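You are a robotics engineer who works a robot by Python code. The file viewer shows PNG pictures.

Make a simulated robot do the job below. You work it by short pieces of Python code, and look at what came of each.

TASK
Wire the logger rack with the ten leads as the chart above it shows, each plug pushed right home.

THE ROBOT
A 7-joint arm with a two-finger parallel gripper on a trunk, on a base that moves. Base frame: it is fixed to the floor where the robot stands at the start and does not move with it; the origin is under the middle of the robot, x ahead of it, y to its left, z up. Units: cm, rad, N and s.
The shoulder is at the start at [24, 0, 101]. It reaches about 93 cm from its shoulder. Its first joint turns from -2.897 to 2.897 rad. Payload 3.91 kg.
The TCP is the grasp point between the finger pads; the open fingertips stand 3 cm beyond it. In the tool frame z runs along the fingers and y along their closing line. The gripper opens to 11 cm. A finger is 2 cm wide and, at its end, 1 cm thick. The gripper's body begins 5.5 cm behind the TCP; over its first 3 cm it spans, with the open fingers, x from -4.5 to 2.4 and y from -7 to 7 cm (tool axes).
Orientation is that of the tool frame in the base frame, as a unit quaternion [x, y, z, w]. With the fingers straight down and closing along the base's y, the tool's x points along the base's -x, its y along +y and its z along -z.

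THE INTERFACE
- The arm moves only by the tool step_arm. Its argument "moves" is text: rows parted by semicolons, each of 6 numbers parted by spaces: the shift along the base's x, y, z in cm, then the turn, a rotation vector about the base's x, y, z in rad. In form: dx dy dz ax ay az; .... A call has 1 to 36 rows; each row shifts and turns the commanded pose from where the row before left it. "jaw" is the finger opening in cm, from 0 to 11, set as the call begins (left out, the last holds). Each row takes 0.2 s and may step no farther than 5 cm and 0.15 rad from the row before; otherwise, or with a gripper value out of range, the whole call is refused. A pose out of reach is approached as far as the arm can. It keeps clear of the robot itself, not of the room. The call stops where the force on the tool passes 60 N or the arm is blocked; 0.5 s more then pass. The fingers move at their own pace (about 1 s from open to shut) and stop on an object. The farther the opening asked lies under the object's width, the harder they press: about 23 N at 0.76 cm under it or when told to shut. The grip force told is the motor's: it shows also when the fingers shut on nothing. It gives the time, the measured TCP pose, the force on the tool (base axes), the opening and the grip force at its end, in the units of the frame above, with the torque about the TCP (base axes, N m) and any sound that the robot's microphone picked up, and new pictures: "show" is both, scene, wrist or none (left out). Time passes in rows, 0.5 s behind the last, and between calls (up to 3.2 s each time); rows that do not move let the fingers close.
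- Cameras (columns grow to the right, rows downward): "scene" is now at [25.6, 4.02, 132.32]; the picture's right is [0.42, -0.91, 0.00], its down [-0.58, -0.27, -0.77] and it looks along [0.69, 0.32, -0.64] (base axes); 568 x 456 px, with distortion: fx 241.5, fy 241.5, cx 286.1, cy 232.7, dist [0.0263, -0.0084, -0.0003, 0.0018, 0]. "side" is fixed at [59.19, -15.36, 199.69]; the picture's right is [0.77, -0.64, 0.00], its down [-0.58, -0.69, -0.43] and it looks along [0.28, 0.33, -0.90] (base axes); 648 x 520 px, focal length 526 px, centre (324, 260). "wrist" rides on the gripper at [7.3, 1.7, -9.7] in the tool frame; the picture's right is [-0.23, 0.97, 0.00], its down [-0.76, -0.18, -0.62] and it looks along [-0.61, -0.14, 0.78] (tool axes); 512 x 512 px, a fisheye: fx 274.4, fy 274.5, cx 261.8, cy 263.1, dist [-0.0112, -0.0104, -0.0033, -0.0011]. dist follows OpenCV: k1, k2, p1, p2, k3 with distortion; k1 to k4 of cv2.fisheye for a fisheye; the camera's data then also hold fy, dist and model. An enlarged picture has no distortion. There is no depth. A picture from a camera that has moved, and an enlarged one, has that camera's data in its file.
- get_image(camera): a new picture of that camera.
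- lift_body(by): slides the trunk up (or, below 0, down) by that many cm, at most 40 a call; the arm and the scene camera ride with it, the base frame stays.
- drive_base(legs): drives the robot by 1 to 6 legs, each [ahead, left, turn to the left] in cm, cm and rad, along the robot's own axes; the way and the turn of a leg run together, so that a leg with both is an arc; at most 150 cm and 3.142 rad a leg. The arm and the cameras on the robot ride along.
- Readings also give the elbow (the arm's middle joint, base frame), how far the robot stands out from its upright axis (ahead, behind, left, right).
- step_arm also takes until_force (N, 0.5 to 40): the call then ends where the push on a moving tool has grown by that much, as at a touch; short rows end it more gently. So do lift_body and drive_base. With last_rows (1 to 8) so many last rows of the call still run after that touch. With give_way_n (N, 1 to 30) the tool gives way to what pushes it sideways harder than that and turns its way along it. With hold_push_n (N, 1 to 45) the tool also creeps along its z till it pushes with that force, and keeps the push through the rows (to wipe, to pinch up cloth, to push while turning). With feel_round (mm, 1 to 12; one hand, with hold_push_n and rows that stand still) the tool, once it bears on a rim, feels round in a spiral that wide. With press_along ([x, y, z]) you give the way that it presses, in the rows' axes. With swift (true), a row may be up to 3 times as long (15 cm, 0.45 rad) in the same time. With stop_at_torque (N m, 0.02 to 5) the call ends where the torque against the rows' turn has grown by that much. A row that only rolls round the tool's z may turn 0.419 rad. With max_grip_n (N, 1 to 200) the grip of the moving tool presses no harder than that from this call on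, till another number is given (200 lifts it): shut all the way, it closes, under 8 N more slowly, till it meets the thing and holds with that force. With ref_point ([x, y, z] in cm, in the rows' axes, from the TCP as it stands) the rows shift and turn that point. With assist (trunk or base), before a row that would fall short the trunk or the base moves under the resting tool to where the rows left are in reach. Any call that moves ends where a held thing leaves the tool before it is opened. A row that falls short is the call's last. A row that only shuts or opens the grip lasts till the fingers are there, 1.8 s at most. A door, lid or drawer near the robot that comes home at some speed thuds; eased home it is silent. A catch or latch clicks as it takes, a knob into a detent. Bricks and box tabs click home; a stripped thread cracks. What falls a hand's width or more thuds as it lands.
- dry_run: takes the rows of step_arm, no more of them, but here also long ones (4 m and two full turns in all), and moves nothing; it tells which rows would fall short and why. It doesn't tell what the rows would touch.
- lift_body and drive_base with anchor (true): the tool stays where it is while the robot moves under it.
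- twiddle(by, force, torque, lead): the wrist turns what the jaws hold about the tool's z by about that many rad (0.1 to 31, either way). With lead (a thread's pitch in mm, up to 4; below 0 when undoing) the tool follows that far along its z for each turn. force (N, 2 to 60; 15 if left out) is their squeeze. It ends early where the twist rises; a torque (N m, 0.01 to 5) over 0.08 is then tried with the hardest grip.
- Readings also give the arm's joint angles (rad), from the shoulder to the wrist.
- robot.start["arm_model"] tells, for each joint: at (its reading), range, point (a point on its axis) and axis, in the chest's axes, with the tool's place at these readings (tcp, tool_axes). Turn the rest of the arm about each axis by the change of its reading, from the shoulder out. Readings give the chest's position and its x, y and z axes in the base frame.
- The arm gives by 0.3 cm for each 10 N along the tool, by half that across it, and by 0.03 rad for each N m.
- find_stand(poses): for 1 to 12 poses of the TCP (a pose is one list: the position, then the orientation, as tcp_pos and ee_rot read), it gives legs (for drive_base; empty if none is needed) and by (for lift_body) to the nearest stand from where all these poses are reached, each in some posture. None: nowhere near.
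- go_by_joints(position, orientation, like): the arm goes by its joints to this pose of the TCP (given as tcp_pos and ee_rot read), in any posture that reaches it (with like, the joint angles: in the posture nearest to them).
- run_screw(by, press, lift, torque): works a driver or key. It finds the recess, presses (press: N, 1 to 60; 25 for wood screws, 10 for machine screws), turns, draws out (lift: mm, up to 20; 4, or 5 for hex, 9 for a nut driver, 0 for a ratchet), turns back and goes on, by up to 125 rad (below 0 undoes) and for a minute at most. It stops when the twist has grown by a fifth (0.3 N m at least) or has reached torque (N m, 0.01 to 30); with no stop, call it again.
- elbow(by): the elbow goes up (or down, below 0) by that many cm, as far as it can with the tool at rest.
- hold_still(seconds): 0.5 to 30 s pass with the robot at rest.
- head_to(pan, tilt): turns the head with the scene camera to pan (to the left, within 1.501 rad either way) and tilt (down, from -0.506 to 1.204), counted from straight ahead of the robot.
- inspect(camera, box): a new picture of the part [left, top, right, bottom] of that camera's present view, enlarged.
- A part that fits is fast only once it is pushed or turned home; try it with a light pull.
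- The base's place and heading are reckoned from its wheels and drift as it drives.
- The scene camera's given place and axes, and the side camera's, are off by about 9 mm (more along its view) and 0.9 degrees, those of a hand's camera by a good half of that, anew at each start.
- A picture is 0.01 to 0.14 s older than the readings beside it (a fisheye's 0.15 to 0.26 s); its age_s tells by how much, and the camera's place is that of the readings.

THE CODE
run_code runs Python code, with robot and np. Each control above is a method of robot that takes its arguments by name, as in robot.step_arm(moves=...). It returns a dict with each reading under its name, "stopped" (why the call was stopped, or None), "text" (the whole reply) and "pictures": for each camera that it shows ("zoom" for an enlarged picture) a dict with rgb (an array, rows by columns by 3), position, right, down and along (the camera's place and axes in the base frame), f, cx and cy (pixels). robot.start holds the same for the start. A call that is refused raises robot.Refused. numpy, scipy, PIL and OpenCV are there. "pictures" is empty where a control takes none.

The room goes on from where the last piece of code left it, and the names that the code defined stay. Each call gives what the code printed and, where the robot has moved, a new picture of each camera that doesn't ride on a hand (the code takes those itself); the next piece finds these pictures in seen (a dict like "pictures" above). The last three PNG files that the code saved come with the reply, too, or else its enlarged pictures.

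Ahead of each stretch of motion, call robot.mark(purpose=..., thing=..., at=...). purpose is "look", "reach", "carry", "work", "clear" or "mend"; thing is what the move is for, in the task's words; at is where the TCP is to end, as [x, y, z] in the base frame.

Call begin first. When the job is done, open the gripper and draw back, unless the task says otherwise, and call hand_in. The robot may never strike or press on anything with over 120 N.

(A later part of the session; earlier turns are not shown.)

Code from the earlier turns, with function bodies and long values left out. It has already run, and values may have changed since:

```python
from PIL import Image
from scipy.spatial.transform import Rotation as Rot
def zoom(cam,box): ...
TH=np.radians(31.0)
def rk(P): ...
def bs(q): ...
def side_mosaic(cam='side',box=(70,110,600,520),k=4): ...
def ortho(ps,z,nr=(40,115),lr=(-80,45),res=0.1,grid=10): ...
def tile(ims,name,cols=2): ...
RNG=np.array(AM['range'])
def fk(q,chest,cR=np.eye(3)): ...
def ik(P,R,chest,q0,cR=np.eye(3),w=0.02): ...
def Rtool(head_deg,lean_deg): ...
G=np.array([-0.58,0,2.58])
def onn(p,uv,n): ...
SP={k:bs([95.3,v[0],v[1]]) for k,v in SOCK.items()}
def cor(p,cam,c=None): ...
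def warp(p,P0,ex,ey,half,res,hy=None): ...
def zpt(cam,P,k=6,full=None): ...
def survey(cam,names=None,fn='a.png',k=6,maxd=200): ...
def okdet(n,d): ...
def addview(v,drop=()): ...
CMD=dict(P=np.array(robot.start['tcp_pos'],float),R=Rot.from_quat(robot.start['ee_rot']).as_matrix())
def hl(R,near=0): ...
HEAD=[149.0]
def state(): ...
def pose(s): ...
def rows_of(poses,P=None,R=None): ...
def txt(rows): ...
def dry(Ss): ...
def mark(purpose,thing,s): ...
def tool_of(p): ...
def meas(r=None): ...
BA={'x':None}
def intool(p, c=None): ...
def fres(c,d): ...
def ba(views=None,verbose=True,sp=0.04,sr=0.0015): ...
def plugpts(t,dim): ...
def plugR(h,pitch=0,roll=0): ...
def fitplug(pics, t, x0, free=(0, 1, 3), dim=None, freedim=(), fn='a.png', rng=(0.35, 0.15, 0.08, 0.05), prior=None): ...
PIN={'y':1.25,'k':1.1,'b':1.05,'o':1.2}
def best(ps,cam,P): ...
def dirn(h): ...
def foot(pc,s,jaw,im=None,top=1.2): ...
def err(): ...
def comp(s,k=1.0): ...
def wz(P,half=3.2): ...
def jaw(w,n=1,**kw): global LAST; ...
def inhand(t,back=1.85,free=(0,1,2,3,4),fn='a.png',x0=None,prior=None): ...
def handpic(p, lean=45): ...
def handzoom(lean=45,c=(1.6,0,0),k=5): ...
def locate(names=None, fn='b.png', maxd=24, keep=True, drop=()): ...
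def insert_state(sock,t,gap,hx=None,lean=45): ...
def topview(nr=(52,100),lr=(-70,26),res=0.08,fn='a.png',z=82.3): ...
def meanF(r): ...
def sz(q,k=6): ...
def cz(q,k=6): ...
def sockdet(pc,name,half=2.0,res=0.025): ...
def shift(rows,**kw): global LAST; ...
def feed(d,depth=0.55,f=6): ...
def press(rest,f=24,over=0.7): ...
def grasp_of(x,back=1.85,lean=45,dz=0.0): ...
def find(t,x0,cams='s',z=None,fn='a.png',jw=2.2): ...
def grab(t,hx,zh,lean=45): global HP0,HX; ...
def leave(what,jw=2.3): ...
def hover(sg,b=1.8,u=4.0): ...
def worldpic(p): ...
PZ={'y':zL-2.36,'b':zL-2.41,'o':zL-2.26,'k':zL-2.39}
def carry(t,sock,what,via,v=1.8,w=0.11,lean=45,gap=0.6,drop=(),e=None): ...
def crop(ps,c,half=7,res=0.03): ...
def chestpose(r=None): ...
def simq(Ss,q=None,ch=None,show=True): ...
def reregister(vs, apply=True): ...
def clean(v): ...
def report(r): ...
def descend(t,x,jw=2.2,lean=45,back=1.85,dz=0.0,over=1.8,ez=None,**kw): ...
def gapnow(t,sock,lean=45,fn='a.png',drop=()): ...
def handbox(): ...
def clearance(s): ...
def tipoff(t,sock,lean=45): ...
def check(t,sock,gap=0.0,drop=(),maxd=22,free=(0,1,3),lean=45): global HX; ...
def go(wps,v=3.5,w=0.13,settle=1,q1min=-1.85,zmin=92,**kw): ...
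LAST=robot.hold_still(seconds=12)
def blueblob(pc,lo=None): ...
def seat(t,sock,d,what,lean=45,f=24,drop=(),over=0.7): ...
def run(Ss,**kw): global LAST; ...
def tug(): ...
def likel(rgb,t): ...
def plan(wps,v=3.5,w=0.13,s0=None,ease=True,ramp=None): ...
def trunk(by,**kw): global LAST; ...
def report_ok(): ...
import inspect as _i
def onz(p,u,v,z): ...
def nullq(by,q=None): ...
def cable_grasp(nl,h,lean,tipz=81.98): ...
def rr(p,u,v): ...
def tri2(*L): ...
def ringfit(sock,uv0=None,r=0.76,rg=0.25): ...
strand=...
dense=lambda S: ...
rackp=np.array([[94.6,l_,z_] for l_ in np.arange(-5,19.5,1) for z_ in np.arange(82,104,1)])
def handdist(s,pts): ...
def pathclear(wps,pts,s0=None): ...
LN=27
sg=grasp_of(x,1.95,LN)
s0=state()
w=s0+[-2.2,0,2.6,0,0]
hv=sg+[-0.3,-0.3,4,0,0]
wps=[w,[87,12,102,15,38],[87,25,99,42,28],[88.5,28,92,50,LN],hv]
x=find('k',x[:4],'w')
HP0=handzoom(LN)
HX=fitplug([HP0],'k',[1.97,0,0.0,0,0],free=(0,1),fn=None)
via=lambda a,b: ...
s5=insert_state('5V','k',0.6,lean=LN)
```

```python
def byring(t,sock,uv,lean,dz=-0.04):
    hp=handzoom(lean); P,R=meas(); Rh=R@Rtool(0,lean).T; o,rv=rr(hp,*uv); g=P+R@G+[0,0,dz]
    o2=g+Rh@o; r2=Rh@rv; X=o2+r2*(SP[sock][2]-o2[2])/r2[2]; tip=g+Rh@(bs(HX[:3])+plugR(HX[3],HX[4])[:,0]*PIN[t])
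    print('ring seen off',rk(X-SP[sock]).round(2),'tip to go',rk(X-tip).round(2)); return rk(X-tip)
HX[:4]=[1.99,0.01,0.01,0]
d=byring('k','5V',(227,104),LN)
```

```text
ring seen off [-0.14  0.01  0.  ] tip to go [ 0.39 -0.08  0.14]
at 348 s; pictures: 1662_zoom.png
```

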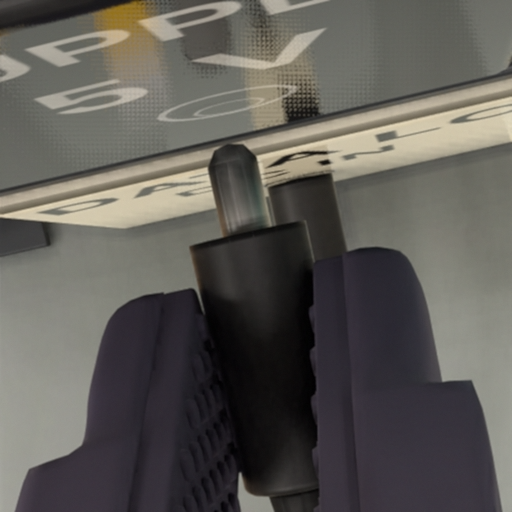

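```python
ok=seat('k','5V',np.array([0.39,-0.08,0.08]),'black plug into SUPPLY 5 V',lean=LN); print(ok)
```

```text
t 349.1 G [91.79  9.8  96.4 ] h -0.3 lean 26.8 err [0.14 0.11 0.02] F [-3.7 -2.5 -0.9] M [-0.05  0.13 -0.09] w 1.16 elb [ 49.  23. 111.] q [-0.98  1.44  1.35  1.41  1.96  1.35 -0.49] 
t 350.6 G [92.46  9.76 96.43] h -0.4 lean 25.8 err [-0.4   0.08  0.06] F [-19.9  -2.4  -1.9] M [-0.09  0.55 -0.1 ] w 1.16 elb [ 50.  23. 111.] q [-0.95  1.45  1.35  1.36  1.94  1.36 -0.47] 
  > heard: snap
t 351.9 G [92.54  9.77 96.43] h -0.3 lean 27.5 err [0.5  0.08 0.04] F [ 6.9 -3.2 -2.4] M [-0.07 -0.1  -0.07] w 1.16 elb [ 49.  23. 111.] q [-0.97  1.44  1.35  1.4   1.96  1.34 -0.48] 
pull [ 4.871 -2.612 -0.81 ]
plug [2.09 0.   0.01] h -3.9 pitch 0.0 roll 0.0 dim [1.29 2.8  1.29] n [32] med 0.009
located [92.54  9.77 96.43 -0.33 27.47] shift [-0. -0. -0.] {}
gap 0.02 plug off socket l,z: -0.14 0.10
True
at 352 s; pictures: scene, side, a.png
```

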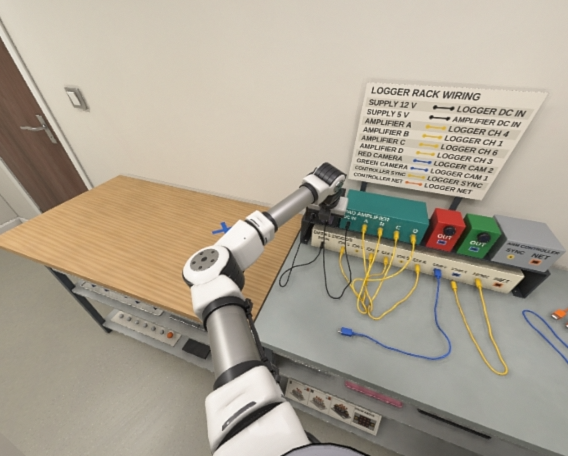

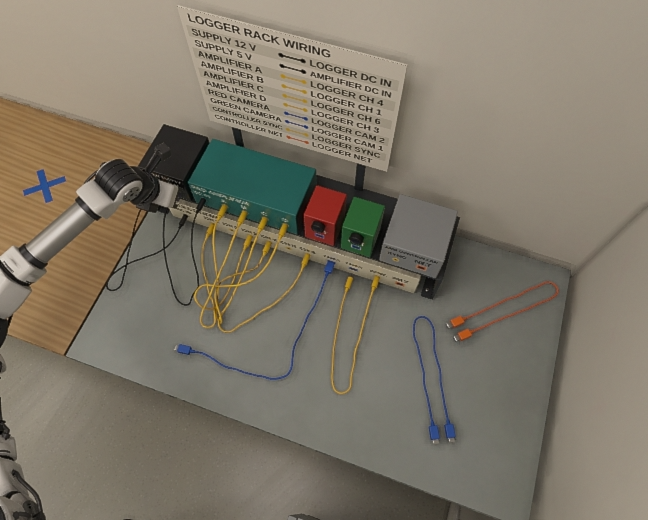

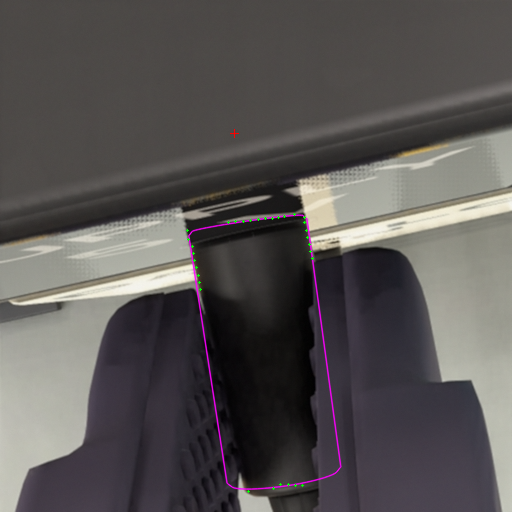

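```python
print(LAST['text'])
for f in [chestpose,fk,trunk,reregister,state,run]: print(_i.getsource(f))
ps=side_mosaic(box=(260,200,610,480)); Image.fromarray(ortho([cor(p,'side') for p in ps],82.4,(52,112),(-88,-22),0.06)).save('a.png')
```

```text
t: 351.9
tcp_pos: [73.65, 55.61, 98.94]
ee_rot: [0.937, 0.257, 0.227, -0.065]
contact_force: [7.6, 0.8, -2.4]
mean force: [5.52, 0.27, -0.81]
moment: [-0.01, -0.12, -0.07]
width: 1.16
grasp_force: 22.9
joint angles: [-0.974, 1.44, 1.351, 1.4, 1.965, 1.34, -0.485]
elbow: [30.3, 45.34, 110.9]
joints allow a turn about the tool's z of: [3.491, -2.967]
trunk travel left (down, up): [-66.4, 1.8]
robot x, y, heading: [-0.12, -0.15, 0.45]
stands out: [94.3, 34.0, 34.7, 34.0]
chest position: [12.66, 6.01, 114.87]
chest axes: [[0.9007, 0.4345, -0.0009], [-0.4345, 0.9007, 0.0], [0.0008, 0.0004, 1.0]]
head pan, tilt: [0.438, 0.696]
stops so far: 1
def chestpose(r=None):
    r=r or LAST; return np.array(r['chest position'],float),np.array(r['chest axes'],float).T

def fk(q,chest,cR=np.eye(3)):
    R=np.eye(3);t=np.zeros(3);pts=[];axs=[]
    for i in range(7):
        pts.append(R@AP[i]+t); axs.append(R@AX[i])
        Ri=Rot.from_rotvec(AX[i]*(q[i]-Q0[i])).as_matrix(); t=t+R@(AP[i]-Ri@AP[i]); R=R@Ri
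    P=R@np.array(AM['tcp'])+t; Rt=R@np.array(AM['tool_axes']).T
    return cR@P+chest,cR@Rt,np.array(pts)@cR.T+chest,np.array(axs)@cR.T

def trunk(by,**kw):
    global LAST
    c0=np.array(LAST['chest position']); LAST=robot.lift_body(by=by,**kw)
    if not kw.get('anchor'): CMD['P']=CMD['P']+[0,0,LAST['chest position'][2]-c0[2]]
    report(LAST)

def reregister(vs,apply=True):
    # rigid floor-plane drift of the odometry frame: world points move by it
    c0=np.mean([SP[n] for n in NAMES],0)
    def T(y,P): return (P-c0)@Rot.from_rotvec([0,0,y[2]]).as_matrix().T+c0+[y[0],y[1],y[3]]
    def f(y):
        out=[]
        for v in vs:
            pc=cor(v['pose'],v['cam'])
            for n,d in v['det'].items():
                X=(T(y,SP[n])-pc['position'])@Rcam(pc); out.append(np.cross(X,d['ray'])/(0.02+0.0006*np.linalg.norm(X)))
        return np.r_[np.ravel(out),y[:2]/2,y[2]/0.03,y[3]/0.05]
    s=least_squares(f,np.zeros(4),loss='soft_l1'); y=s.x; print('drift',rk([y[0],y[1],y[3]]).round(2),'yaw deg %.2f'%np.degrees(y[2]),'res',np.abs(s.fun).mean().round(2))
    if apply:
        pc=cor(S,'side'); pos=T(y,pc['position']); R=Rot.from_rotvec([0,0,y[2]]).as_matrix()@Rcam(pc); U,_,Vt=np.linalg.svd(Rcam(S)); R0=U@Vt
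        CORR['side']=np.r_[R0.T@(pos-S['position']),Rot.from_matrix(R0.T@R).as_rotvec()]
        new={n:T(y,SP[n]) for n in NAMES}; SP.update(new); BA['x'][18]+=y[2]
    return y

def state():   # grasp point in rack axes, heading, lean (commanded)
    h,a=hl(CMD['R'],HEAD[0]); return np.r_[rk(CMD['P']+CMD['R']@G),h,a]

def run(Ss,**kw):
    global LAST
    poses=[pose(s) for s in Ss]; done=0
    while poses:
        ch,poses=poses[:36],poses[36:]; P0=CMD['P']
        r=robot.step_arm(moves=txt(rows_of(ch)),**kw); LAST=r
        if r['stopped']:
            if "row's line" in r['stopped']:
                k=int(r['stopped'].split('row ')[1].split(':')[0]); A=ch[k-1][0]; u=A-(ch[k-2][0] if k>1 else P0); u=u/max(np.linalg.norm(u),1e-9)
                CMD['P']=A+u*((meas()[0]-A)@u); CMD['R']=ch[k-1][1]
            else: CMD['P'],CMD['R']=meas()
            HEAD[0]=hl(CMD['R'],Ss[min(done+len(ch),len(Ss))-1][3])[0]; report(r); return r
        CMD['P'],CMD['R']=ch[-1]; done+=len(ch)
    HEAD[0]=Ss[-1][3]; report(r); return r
at 352 s; pictures: a.png
```

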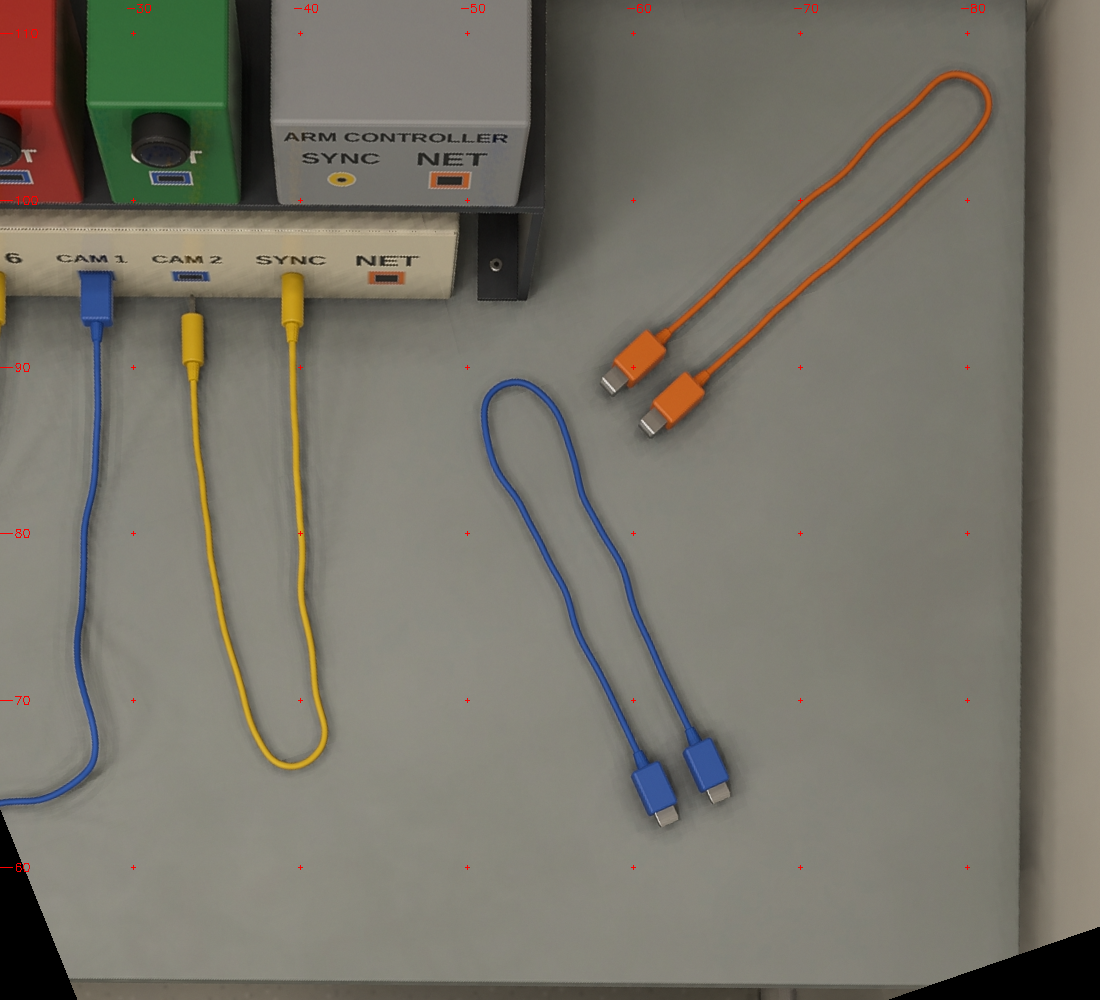

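```python
q=np.array(LAST['joint angles']); c,cR=chestpose(); P,R,pts,axs=fk(q,c,cR)
print(rk(pts).round(1), rk(P).round(1)); print('links',np.linalg.norm(np.diff(np.vstack([pts,P]),axis=0),axis=1).round(1))
q0=q.copy(); 
for q4 in (0.035,0.2,0.35,0.5,0.8):
    q0[3]=q4; _,_,pp,_=fk(q0,c,cR); print(q4,np.linalg.norm(pp[5]-pp[1]).round(1))
def stand(n,l,hd,z):
    a=TH+np.radians(hd); Rz=Rot.from_rotvec([0,0,a]).as_matrix(); return bs([n,l,0])+Rz@[14.19,0,0]+[0,0,z],Rz
def ikbest(s,ch,seeds=40,qref=None):
    out=[]; rs=np.random.RandomState(0)
    for k in range(seeds):
        qs=np.array(qref if qref is not None else LAST['joint angles'])+ (rs.randn(7)*0.6 if k else 0); qs=np.clip(qs,RNG[:,0]+.05,RNG[:,1]-.05)
        o=simq([s]*8,q=qs,ch=ch,show=False)[-1]
        if o[10]<0.1: out.append(o)
    return np.array(out)
xo1=find('o',[89.9,-59.4,PZ['o'],135],'s',fn='a.png',jw=2.4); xo2=find('o',[87.4,-61.8,PZ['o'],135],'s',fn='b.png',jw=2.4)
```

```text
[[ 23.9  -2.3 124.9]
 [ 23.9  -2.3 114.9]
 [ 30.7   6.  113.4]
 [ 49.3  23.2 110.9]
 [ 61.   20.9 112.5]
 [ 82.3   9.7 117.2]
 [ 85.5   9.7 110.9]] [91.7  9.7 98.9]
links [10.  10.8 25.4 12.1 24.5  7.  13.5]
0.035 72.1
0.2 72.3
0.35 72.1
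0.5 71.5
0.8 69.1
plug [ 89.68 -59.54  82.63] h 132.5 pitch 0.0 roll 0.0 dim [1.76 2.4  1.52] n [91] med 0.003
plug [ 87.18 -61.84  82.63] h 132.4 pitch 0.0 roll 0.0 dim [1.76 2.4  1.52] n [91] med 0.007
at 352 s; pictures: a.png, b.png
```

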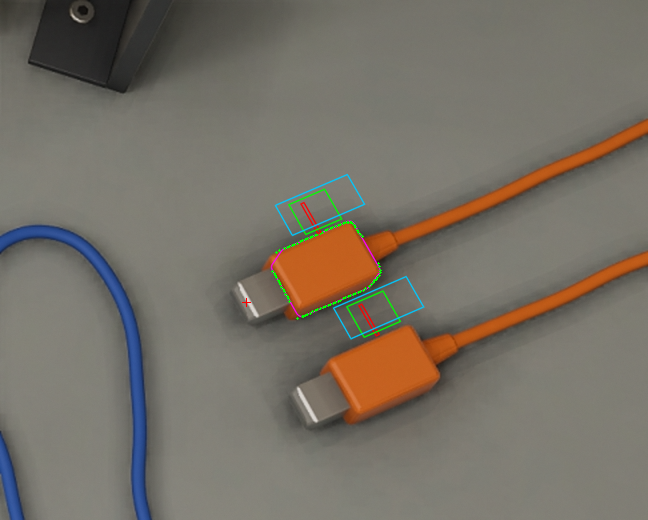

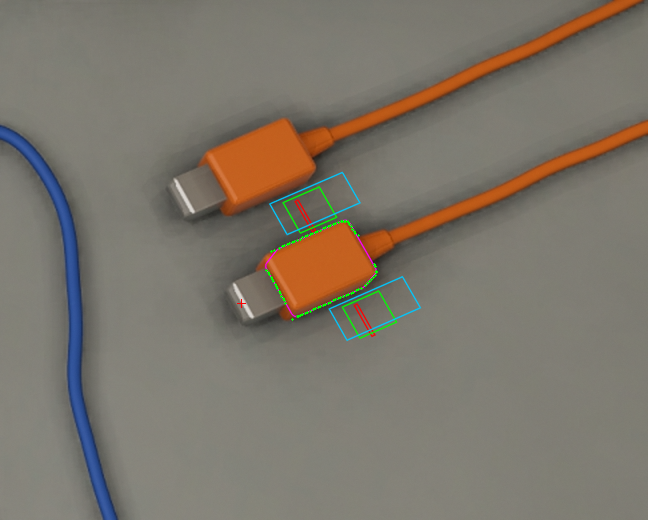

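```python
w=leave('black plug in SUPPLY 5 V')
tp=np.array([70,-5,108,-14,18]); mark('clear','black plug in SUPPLY 5 V',tp)
go([w,[82,6,105,-4,24],tp],settle=2); print(LAST['text'])
Image.fromarray(robot.get_image(camera='wrist')['pictures']['wrist']['rgb'].astype(np.uint8)).save('b.png')
```

```text
t 353.6 G [92.55  9.73 96.44] h -0.3 lean 27.5 err [0.51 0.05 0.05] F [0.4 0.5 0.2] M [-0.02  0.01 -0.03] w 2.32 elb [ 50.  23. 111.] q [-0.97  1.44  1.35  1.4   1.96  1.34 -0.48] 
t 356.2 G [ 70.35  -4.93 107.97] h -14.0 lean 18.4 err [ 0.33  0.06 -0.03] F [-0.6  0.1  0. ] M [-0.    0.01  0.  ] w 2.32 elb [ 47.  26. 117.] q [-1.07  1.6   1.16  2.07  1.59  1.71 -0.84] 
t: 356.2
tcp_pos: [62.57, 31.97, 110.47]
ee_rot: [0.976, 0.147, 0.158, -0.026]
contact_force: [-0.6, -0.2, 0.0]
mean force: [-0.13, -0.02, -0.02]
moment: [-0.01, 0.01, 0.0]
width: 2.32
grasp_force: 0.1
joint angles: [-1.066, 1.599, 1.157, 2.072, 1.59, 1.714, -0.84]
elbow: [26.79, 46.18, 117.06]
joints allow a turn about the tool's z of: [3.84, -2.094]
trunk travel left (down, up): [-66.4, 1.9]
robot x, y, heading: [-0.13, -0.15, 0.45]
stands out: [75.9, 34.0, 37.1, 34.0]
chest position: [12.65, 6.08, 114.55]
chest axes: [[0.9006, 0.4346, 0.0], [-0.4346, 0.9006, 0.0], [0.0, 0.0, 1.0]]
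head pan, tilt: [0.438, 0.696]
stops so far: 1
at 356 s; pictures: scene, side, b.png
```

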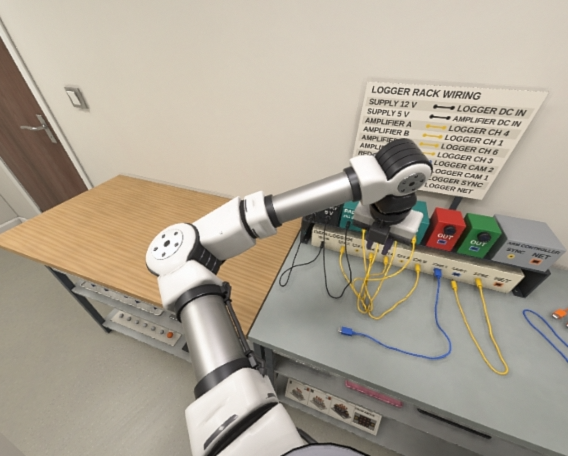

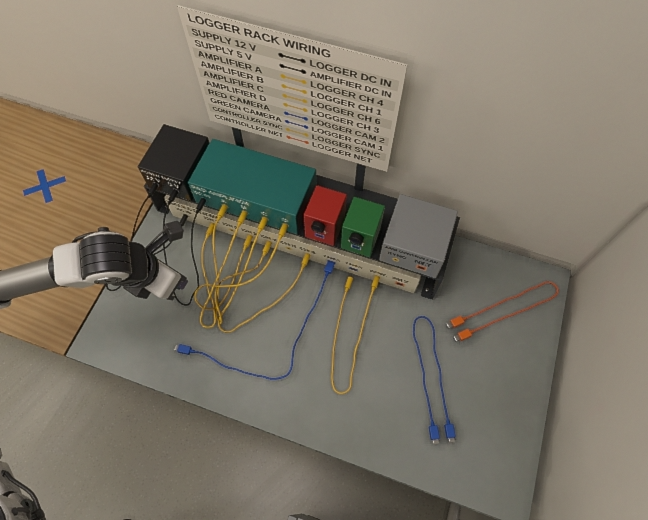

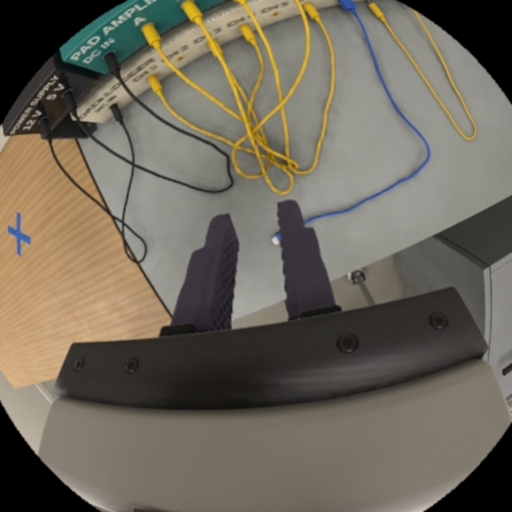

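```python
full=robot.get_image(camera='wrist')['pictures']['wrist']
z1=zoom('wrist',[300,215,430,345]); p=cor(z1,'wrist')
z2=zoom('side',[200,400,480,520]); z3=zoom('side',[0,400,150,520])
tile([z1,z2],'a.png'); tile([z3],'b.png',1)
import glob,os
print(os.getcwd(), sorted(glob.glob('*.png'),key=os.path.getmtime)[-8:], len(glob.glob('*.png')))
for zz in (0,10,20,30): print(onz(p,225,245,zz))
```

```text
/workdir/runs/start0 ['a45.png', 'a55.png', 'c.png', 'a.png', 'b.png'] 5
[  5.883 -22.146   0.   ]
[ 11.416 -20.95   10.   ]
[ 16.948 -19.755  20.   ]
[ 22.481 -18.559  30.   ]
at 356 s; pictures: a.png, b.png
```

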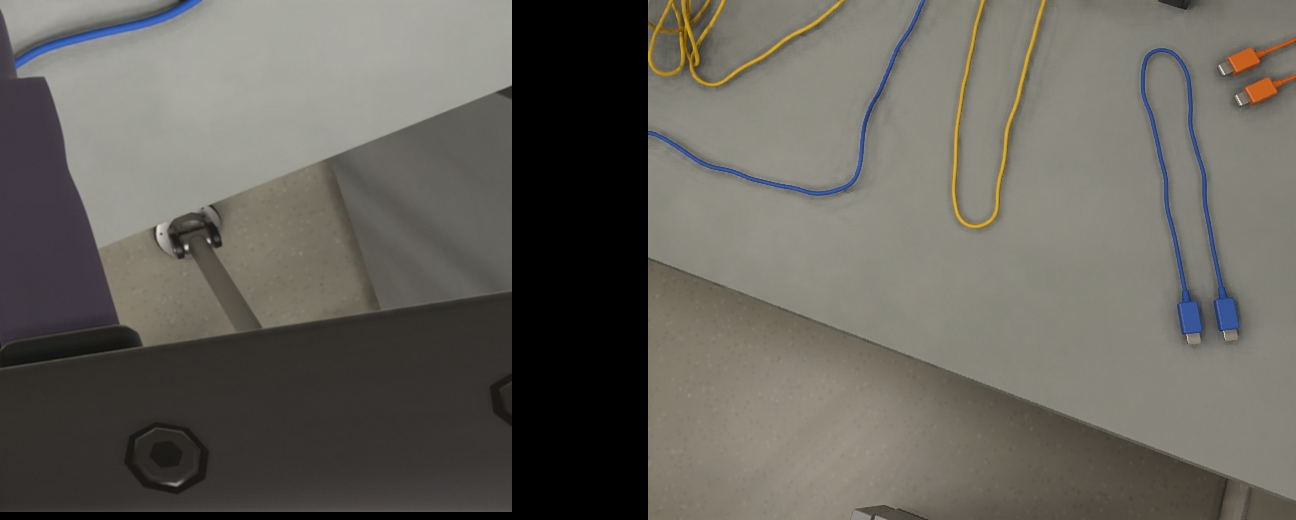

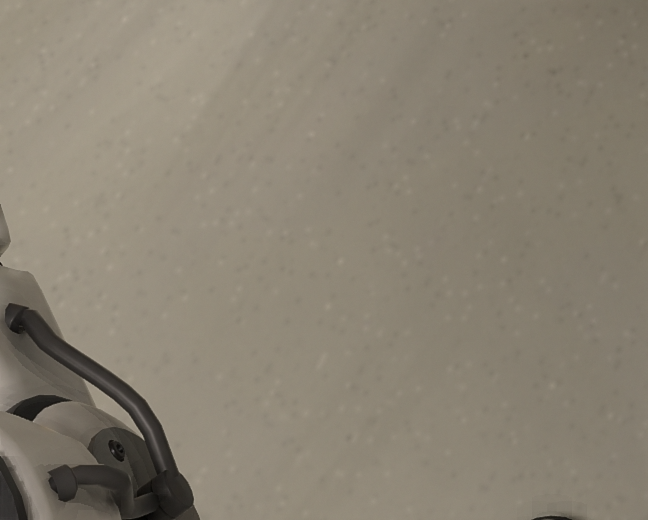

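```python
print('cabinet foot',onz(p,335,168,0).round(1),onz(p,378,305,0).round(1))
tgt=bs([16.4,-1.4,0])[:2]; x0,y0,h0=LAST['robot x, y, heading']; th=-0.15-h0
dv=tgt-[x0,y0]; a=-(h0+th/2); leg=np.array([[np.cos(a),-np.sin(a)],[np.sin(a),np.cos(a)]])@dv/np.sinc(th/2/np.pi); print(tgt,leg,th)
```

```text
cabinet foot [ 11.  -40.2   0. ] [-13.2 -39.5   0. ]
[14.779  7.247] [16.087  5.163] -0.6
at 356 s; pictures: none, as the robot has not moved
```

```python
def basemove(legs,**kw):
    global LAST
    P0,R0=meas(); e=CMD['P']-P0; Rc=R0.T@CMD['R']; h0=LAST['robot x, y, heading'][2]; hh=HEAD[0]
    LAST=robot.drive_base(legs=legs,**kw)
    if not kw.get('anchor'):
        dh=LAST['robot x, y, heading'][2]-h0; P1,R1=meas(); Rz=Rot.from_rotvec([0,0,dh]).as_matrix()
        CMD['P']=P1+Rz@e; CMD['R']=R1@Rc; HEAD[0]=hl(CMD['R'],hh+np.degrees(dh))[0]
    report(LAST); print(LAST['stopped'],LAST['robot x, y, heading'],'rack',rk([*LAST['robot x, y, heading'][:2],0]).round(1))
mark('reach','orange lead',np.array([88.5,-58,88,-47.5,10]))
basemove([[float(leg[0]),float(leg[1]),float(th)]])
```

```text
t 358.6 G [ 71.6  -45.03 107.96] h -48.3 lean 18.1 err [ 0.31 -0.14 -0.03] F [-0.3  0.2  0.1] M [ 0.01 -0.01 -0.02] w 2.32 elb [ 69.  -6. 117.] q [-1.07  1.6   1.16  2.07  1.59  1.72 -0.84] 
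None [14.78, 7.37, -0.156] rack [16.5 -1.3  0. ]
at 359 s; pictures: scene, side
```

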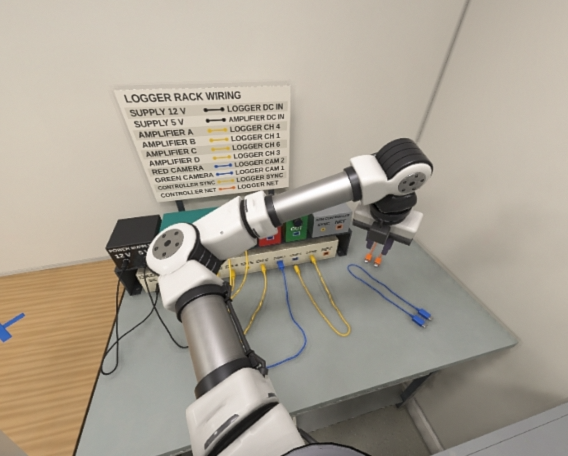

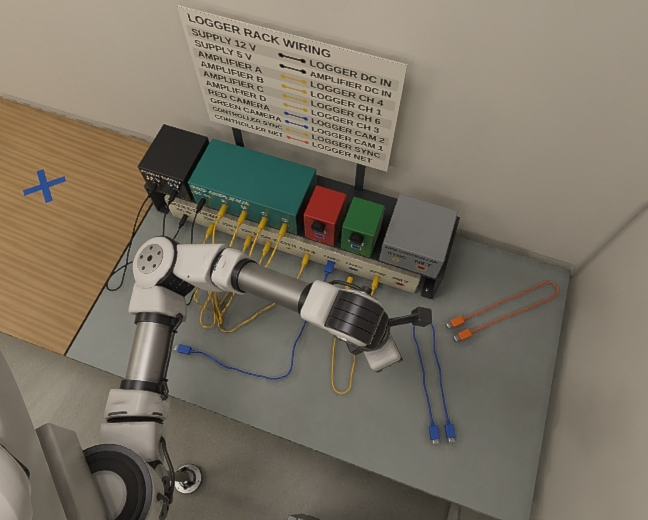

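```python
v1=clean(survey('scene',fn='a.png')); v2=clean(survey('wrist',maxd=50,fn='b.png')); print(list(v1['det']),list(v2['det']))
reregister([v1,v2],apply=False); reregister([v1],apply=False); reregister([v2],apply=False)
```

```text
scene ['RED', 'GREEN', 'SYNCU', 'NETU', 'CAM2', 'NETL']
wrist ['GREEN', 'SYNCU', 'NETU', 'CAM2', 'NETL']
['RED', 'GREEN', 'SYNCU', 'NETU', 'CAM2', 'NETL'] ['GREEN', 'SYNCU', 'NETU', 'CAM2', 'NETL']
drift [-0.03  0.13 -0.08] yaw deg 0.39 res 0.22
drift [-0.12  0.19 -0.  ] yaw deg 0.37 res 0.07
drift [-0.06  0.1  -0.01] yaw deg 0.35 res 0.11
at 359 s; pictures: a.png, b.png
```

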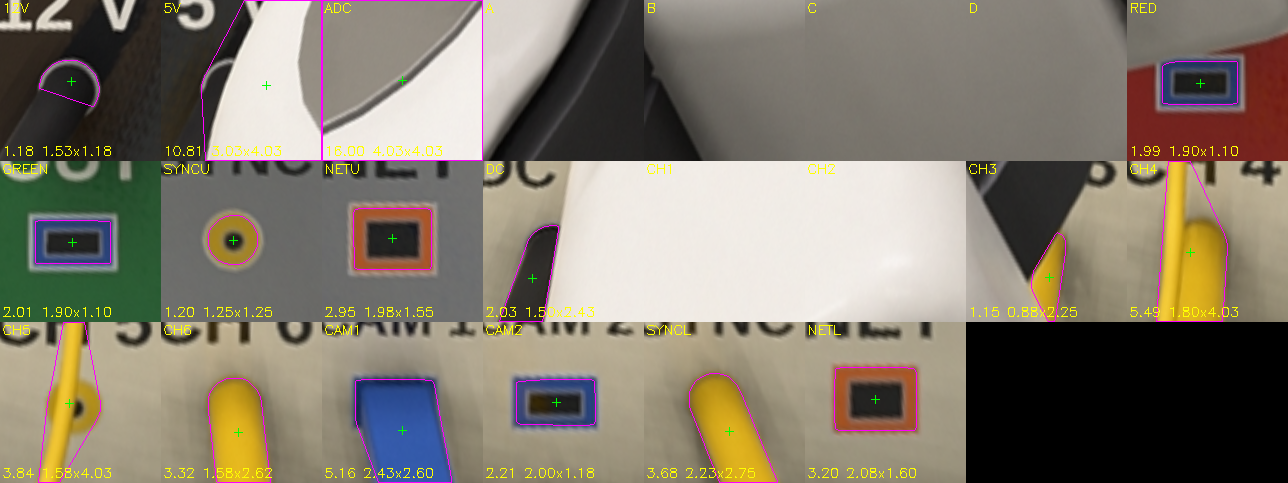

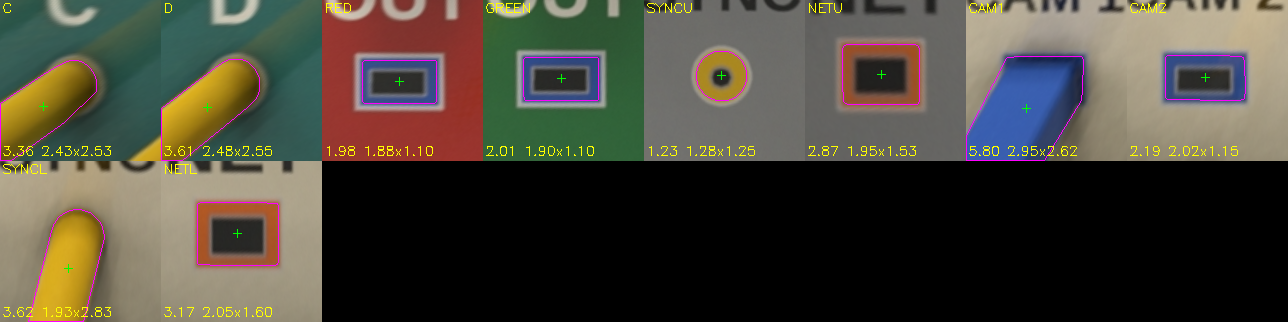

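```python
reregister([v2]); print({n:rk(SP[n]).round(2).tolist() for n in ('RED','GREEN','SYNCU','NETU','CAM2','NETL')}, np.degrees(BA['x'][18]-TH))
xo1=find('o',xo1[:4],'s',fn=None); xw=find('o',xo1[:4],'w',fn='a.png',jw=2.4)
xo2=find('o',xo2[:4],'s',fn=None); xw2=find('o',xo2[:4],'w',fn=None,jw=2.4)
def rev_grasp(x,lean,back=1.3,tipz=82.076):
    h=x[3]-180; R=Rtool(h,lean); low=min((R@(np.array([a,0,3])-G))[2] for a in(1,-1))
    c=rk(R@(np.array([0,0,2.4])-G)); g=x[:3]-back*dirn(x[3])
    return np.r_[g[:2]-c[:2],tipz-low,h,lean]
c,cR=chestpose(); s0=state()
for dz in (0,-5,-9):
  for ln in (20,12):
    ch=(c+[0,0,dz],cR); sg=rev_grasp(xw,ln); st=s0+[0,0,dz,0,0]; print('trunk',dz,'lean',ln,sg.round(2))
    o=simq(plan([sg+[-1,1,5,0,0],sg],s0=st),ch=ch)
    sd=np.array([80,-47,sg[2],-165,ln])
    o=simq(plan([sg+[-2,2,3,0,0],[78,-54,86,-90,ln],sd+[-2,-1,2,10,0],sd],s0=sg),q=o[-1,:7],ch=ch)
    sr=np.array([80,-47,82.67,15,45])
    o=simq(plan([sd+[0,0,4,0,-5],[79,-47,88,-70,15],hover(sr),sr,insert_state('NETL','o',0.6,hx=[1.8,0,0,0,0,0])],s0=sd),q=o[-1,:7],ch=ch)
```

```text
drift [-0.06  0.1  -0.01] yaw deg 0.35 res 0.11
{'RED': [94.38, -25.05, 96.34], 'GREEN': [94.37, -33.55, 96.33], 'SYNCU': [94.36, -42.54, 96.33], 'NETU': [94.35, -48.26, 96.33], 'CAM2': [94.36, -33.58, 84.86], 'NETL': [94.34, -45.07, 84.85]} -0.08795832998245172
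plug [ 89.88 -59.46  82.63] h 132.8 pitch 0.0 roll 0.0 dim [1.76 2.4  1.52] n [91] med 0.003
plug [ 89.88 -59.41  82.63] h 132.6 pitch 0.0 roll 0.0 dim [1.76 2.4  1.52] n [129] med 0.009
plug [ 87.4  -61.78  82.63] h 132.8 pitch 0.0 roll 0.0 dim [1.76 2.4  1.52] n [92] med 0.007
plug [ 87.41 -61.67  82.63] h 130.4 pitch 0.0 roll 0.0 dim [1.76 2.4  1.52] n [121] med 0.026
trunk 0 lean 20 [ 90.43 -60.01  82.61 -47.44  20.  ]
sim end q [-0.64  1.33  1.49  1.16  1.96  1.22 -0.41] elbow [ 70. -22. 106.] | min q1 -1.05 max q4 2.04 min elbow z 106 max|q5| 1.96 max|q6| 1.70 max|q7| 0.82 max err 0.01
sim end q [-0.89  1.33  1.55  1.36  1.46  1.59  1.71] elbow [ 70. -13. 106.] | min q1 -0.96 max q4 1.70 min elbow z 106 max|q5| 1.96 max|q6| 1.59 max|q7| 1.71 max err 0.02
sim end q [-0.99  1.37  1.75  1.79  2.6   1.45 -1.63] elbow [ 69. -10. 107.] | min q1 -1.09 max q4 2.05 min elbow z 103 max|q5| 2.63 max|q6| 1.91 max|q7| 1.98 max err 0.00
trunk 0 lean 12 [ 90.4  -59.98  82.57 -47.44  12.  ]
sim end q [-0.53  1.37  1.48  0.97  1.85  1.33 -0.31] elbow [ 69. -26. 108.] | min q1 -1.05 max q4 2.03 min elbow z 108 max|q5| 1.85 max|q6| 1.71 max|q7| 0.82 max err 0.02
sim end q [-0.91  1.36  1.58  1.48  1.57  1.55  1.62] elbow [ 70. -13. 107.] | min q1 -0.92 max q4 1.62 min elbow z 107 max|q5| 1.86 max|q6| 1.55 max|q7| 1.62 max err 0.01
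sim end q [-1.    1.32  1.71  1.79  2.63  1.47 -1.58] elbow [ 69.  -9. 105.] | min q1 -1.10 max q4 2.06 min elbow z 102 max|q5| 2.68 max|q6| 1.94 max|q7| 1.93 max err 0.00
trunk -5 lean 20 [ 90.43 -60.01  82.61 -47.44  20.  ]
sim end q [-0.64  1.39  1.45  1.2   1.92  1.29 -0.42] elbow [ 70. -22. 104.] | min q1 -1.05 max q4 2.03 min elbow z 104 max|q5| 1.92 max|q6| 1.71 max|q7| 0.82 max err 0.01
sim end q [-0.89  1.37  1.46  1.4   1.44  1.68  1.67] elbow [ 70. -13. 103.] | min q1 -0.95 max q4 1.71 min elbow z 103 max|q5| 1.91 max|q6| 1.68 max|q7| 1.67 max err 0.02
sim end q [-0.99  1.48  1.7   1.83  2.48  1.47 -1.62] elbow [ 70.  -9. 106.] | min q1 -1.08 max q4 2.07 min elbow z 103 max|q5| 2.51 max|q6| 1.93 max|q7| 2.00 max err 0.00
trunk -5 lean 12 [ 90.4  -59.98  82.57 -47.44  12.  ]
sim end q [-0.54  1.43  1.45  1.01  1.82  1.4  -0.33] elbow [ 70. -25. 105.] | min q1 -1.04 max q4 2.02 min elbow z 105 max|q5| 1.82 max|q6| 1.71 max|q7| 0.82 max err 0.01
sim end q [-0.91  1.4   1.5   1.5   1.54  1.64  1.59] elbow [ 70. -12. 104.] | min q1 -0.92 max q4 1.63 min elbow z 104 max|q5| 1.81 max|q6| 1.64 max|q7| 1.59 max err 0.01
sim end q [-1.    1.43  1.67  1.83  2.52  1.5  -1.59] elbow [ 70.  -9. 104.] | min q1 -1.09 max q4 2.08 min elbow z 101 max|q5| 2.55 max|q6| 1.96 max|q7| 1.96 max err 0.00
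trunk -9 lean 20 [ 90.43 -60.01  82.61 -47.44  20.  ]
sim end q [-0.64  1.45  1.42  1.21  1.88  1.35 -0.42] elbow [ 70. -22. 102.] | min q1 -1.04 max q4 2.02 min elbow z 102 max|q5| 1.88 max|q6| 1.71 max|q7| 0.82 max err 0.01
sim end q [-0.88  1.4   1.39  1.41  1.42  1.75  1.64] elbow [ 70. -13. 100.] | min q1 -0.94 max q4 1.71 min elbow z 100 max|q5| 1.88 max|q6| 1.75 max|q7| 1.64 max err 0.02
sim end q [-0.99  1.56  1.66  1.85  2.4   1.49 -1.61] elbow [ 70.  -9. 105.] | min q1 -1.07 max q4 2.07 min elbow z 101 max|q5| 2.41 max|q6| 1.94 max|q7| 2.02 max err 0.00
trunk -9 lean 12 [ 90.4  -59.98  82.57 -47.44  12.  ]
sim end q [-0.54  1.48  1.42  1.02  1.79  1.45 -0.33] elbow [ 70. -25. 103.] | min q1 -1.04 max q4 2.01 min elbow z 103 max|q5| 1.79 max|q6| 1.72 max|q7| 0.81 max err 0.01
sim end q [-0.9   1.43  1.42  1.51  1.51  1.71  1.57] elbow [ 70. -13. 101.] | min q1 -0.91 max q4 1.63 min elbow z 101 max|q5| 1.78 max|q6| 1.71 max|q7| 1.57 max err 0.01
sim end q [-1.    1.52  1.63  1.85  2.43  1.52 -1.58] elbow [ 70.  -9. 103.] | min q1 -1.08 max q4 2.09 min elbow z 101 max|q5| 2.44 max|q6| 1.97 max|q7| 1.98 max err 0.00
at 359 s; pictures: a.png
```

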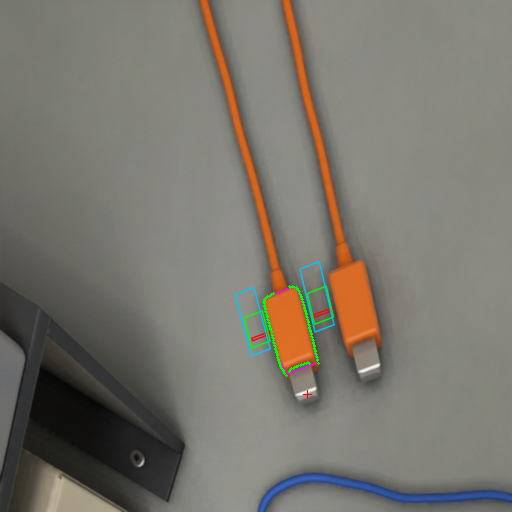

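```python
rackR=np.array([[94.3,l_,z_] for l_ in np.arange(-53.7,-10,0.5) for z_ in np.arange(82,102,0.7)]+[[n_,-53.7,z_] for n_ in np.arange(94.3,108,0.5) for z_ in np.arange(82,102,0.7)])
plugsR=np.concatenate([dense(np.array([[94.3,-39.4,84.9],[90,-39.4,84.9],[84,-39.7,83.5]])),dense(np.array([[94.3,-27.6,84.9],[90,-27.6,84.9],[84,-27.5,83.5]])),dense(np.array([[94.3,-25,100],[91,-25,100]])),dense(np.array([[94.3,-33.5,100],[91,-33.5,100]]))])
for ln in (20,35,45,50,55): print(ln,handdist(rev_grasp(xw,ln,1.2),rackR).round(1))
print('plug 2 upright',handdist(rev_grasp(xo2,0,1.5),rackR).round(1))
for H in (40,60,80,100):
    sr=np.array([77,-47,82.67,H,42]); o=ikbest(sr,chestpose(),60); o=o[(o[:,9]>95)&(np.abs(o[:,5])<1.95)&(np.abs(o[:,4])<2.85)&(np.abs(o[:,6])<2.95)]
    o=o[np.argsort(o[:,8])[::-1]]; print('H',H,len(o)); print(o[::max(1,len(o)//5)][:,:10].round(2))
    sd=np.array([78,-46,82.67,H-180,50]); print('  setdown room',handdist(sd,rackR).round(1),handdist(sd,plugsR).round(1))
```

```text
20 [0.  2.3 5.5 6.7 3.7]
35 [0.2 3.6 6.7 6.6 3.7]
45 [1.  4.9 7.4 6.6 3.7]
50 [1.4 5.5 7.7 6.6 3.7]
55 [1.8 6.  7.9 6.7 3.7]
plug 2 upright [ 3.4  5.9  8.1 12.1  7.4]
H 40 39
[[ -0.64   1.44   1.82   1.72   2.18   1.93  -2.47  70.18 -21.86 108.94]
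 [ -0.59   1.58   1.95   1.72   2.03   1.8   -2.55  70.36 -23.41 113.62]
 [ -0.55   1.67   2.04   1.72   1.94   1.71  -2.59  70.04 -24.72 116.62]
 [ -0.5    1.77   2.14   1.72   1.84   1.61  -2.63  69.27 -26.44 119.74]
 [ -0.44   1.84   2.23   1.72   1.76   1.52  -2.65  68.36 -27.98 122.09]
 [ -0.32   1.97   2.42   1.72   1.61   1.35  -2.67  65.88 -31.29 126.  ]]
  setdown room [2.8 0.  3.7 9.1 9.1] [3.2 0.  1.  9.8 4.5]
H 60 29
[[ -0.53   1.53   1.9    1.51   1.88   1.92  -2.73  69.73 -25.79 111.97]
 [ -0.48   1.65   2.04   1.51   1.73   1.79  -2.76  69.34 -27.43 115.95]
 [ -0.43   1.73   2.14   1.51   1.64   1.7   -2.77  68.74 -28.7  118.32]
 [ -0.42   1.75   2.17   1.51   1.61   1.68  -2.77  68.53 -29.07 118.94]
 [ -0.39   1.78   2.22   1.51   1.56   1.63  -2.77  68.06 -29.83 120.12]
 [ -0.26   1.92   2.46   1.51   1.36   1.45  -2.75  65.44 -33.31 124.29]]
  setdown room [ 4.3  0.   7.  11.4 10.1] [ 3.2  0.   1.9 10.2  4.3]
H 80 13
[[ -0.45   1.58   1.98   1.29   1.61   1.9   -2.92  68.97 -28.55 113.45]
 [ -0.34   1.75   2.26   1.29   1.35   1.7   -2.9   67.54 -31.52 118.8 ]
 [ -0.31   1.79   2.33   1.29   1.28   1.65  -2.88  66.94 -32.42 119.98]
 [ -0.22   1.87   2.51   1.29  -2.02  -1.54   0.3   65.22 -34.68 122.34]
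 [ -0.21   1.87   2.52   1.29   1.11   1.53  -2.84  65.08 -34.86 122.5 ]
 [ -0.19   1.89   2.56   1.29   1.08   1.51  -2.83  64.66 -35.35 122.93]
 [  0.75   0.98  -1.13   1.29  -1.53   1.83  -1.58  41.83 -46.67  95.66]]
  setdown room [ 7.2  7.3 11.4 14.2 11.8] [ 2.4  4.4  4.2 10.8  3.8]
H 100 1
[[  0.65   1.43  -1.77   1.09  -0.94   1.65  -2.03  46.36 -50.46 108.87]]
  setdown room [10.  12.9 15.3 16.2 12.7] [ 3.7  8.1  6.8 11.8  4.2]
at 359 s; pictures: none, as the robot has not moved
```

```python
LR=48; sg=rev_grasp(xw,LR,1.2); s0=state()
wps=[[82,-52,95,-47.5,38],hover(sg,2.2,4)]
pathclear(wps+[sg],rackR); o=simq(plan(wps+[sg]))
sd=np.array([79,-46.3,83.4,-143,24])
W2=[sg+[-2.5,2.5,2,0,0],[81,-51.5,86,-65,40],[77.5,-48,85.5,-115,28],sd]
pathclear(W2,rackR,s0=sg); pathclear(W2,plugsR,s0=sg); simq(plan(W2,s0=sg),q=o[-1,:7])
mark('reach','first plug of the orange lead',sg)
go(wps,settle=2,jaw=2.4)
x=find('o',xw[:4],'w',fn=None); locate(fn=None)
tile([foot(wz(bs(x[:3]-1.2*dirn(x[3])),4.0),rev_grasp(x,LR,1.2),2.35),sz([92,-55,88],7)],'a.png')
```

```text
least room body, wrist, box, camera, fingers: [1.2 5.3 7.6 6.6 3.7] [19 19 19 17 17] 20
sim end q [-0.9   1.15  1.56  1.55  2.49  0.87 -0.69] elbow [ 68. -13. 100.] | min q1 -1.10 max q4 2.09 min elbow z 100 max|q5| 2.49 max|q6| 1.68 max|q7| 0.83 max err 0.02
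least room body, wrist, box, camera, fingers: [1.8 3.8 5.5 6.6 3.7] [ 0 26 26  0  0] 27
least room body, wrist, box, camera, fingers: [ 7.2  5.1  6.3 14.1  6.8] [26 26 26 26 26] 27
sim end q [-1.01  1.4   1.64  1.5   1.33  1.39  1.36] elbow [ 70.  -9. 108.] | min q1 -1.21 max q4 1.93 min elbow z 100 max|q5| 2.50 max|q6| 1.39 max|q7| 1.36 max err 0.01
t 361.4 G [ 89.13 -58.58  86.64] h -47.6 lean 48.1 err [ 0.09 -0.09 -0.03] F [0.4 0.  0.4] M [ 0.    0.   -0.01] w 2.32 elb [ 68. -11. 101.] q [-0.95  1.19  1.54  1.67  2.46  0.95 -0.71] 
plug [ 89.73 -59.33  82.63] h 132.7 pitch 0.0 roll 0.0 dim [1.76 2.4  1.52] n [52] med 0.001
located [ 89.13 -58.58  86.64 -47.57  48.1 ] shift [ 0. -0. -0.] {}
at 361 s; pictures: scene, side, a.png
```

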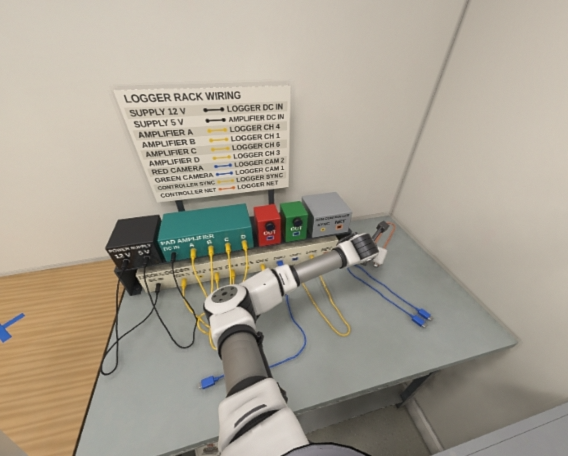

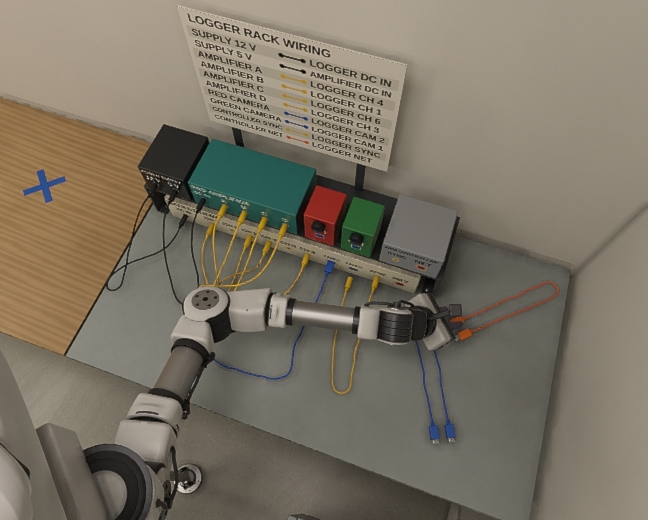

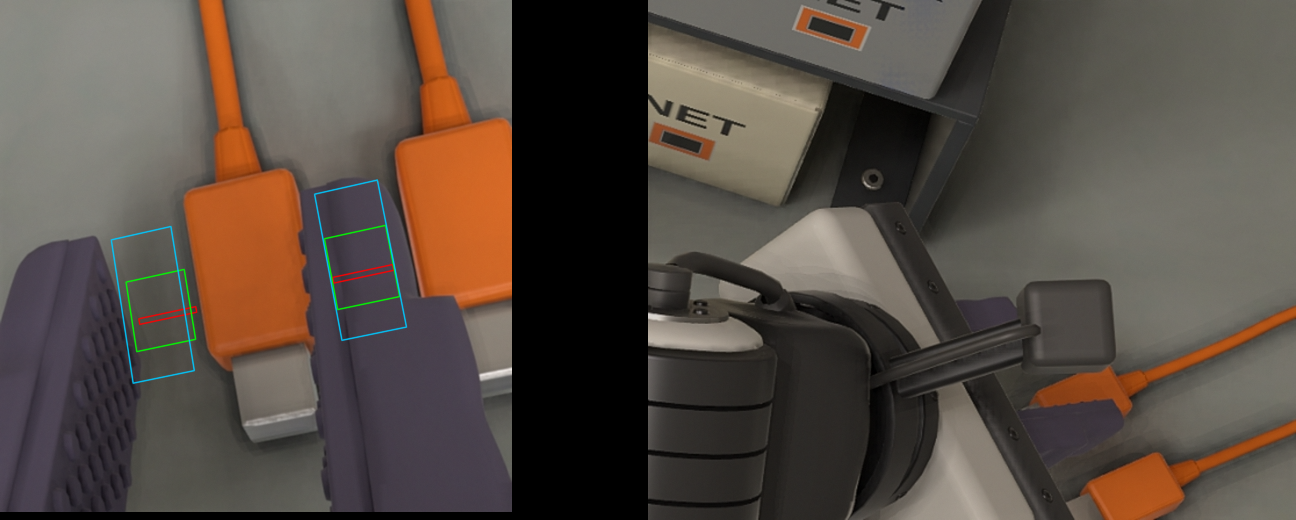

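```python
sg=rev_grasp(x,LR,1.2); e=err(); s=sg-np.r_[e[:2],0,0,0]
go([s+np.r_[-0.6*dirn(s[3])[:2],2.0,0,0],s],v=1.8,settle=2,until_force=4); print(meanF(LAST),LAST['stopped'])
tile([handzoom(LR,c=(0,0,0),k=4),sz([92,-55,88],7)],'a.png')
```

```text
t 363.9 G [ 90.66 -60.25  82.59] h -47.1 lean 48.5 err [ 0.37 -0.31 -0.1 ] F [ 0.3 -0.1  2. ] M [-0.05  0.02  0.02] w 2.33 elb [ 68. -14. 100.] q [-0.89  1.14  1.55  1.54  2.51  0.87 -0.7 ] 
[ 0.442 -0.779  1.76 ] None
at 364 s; pictures: scene, side, a.png
```

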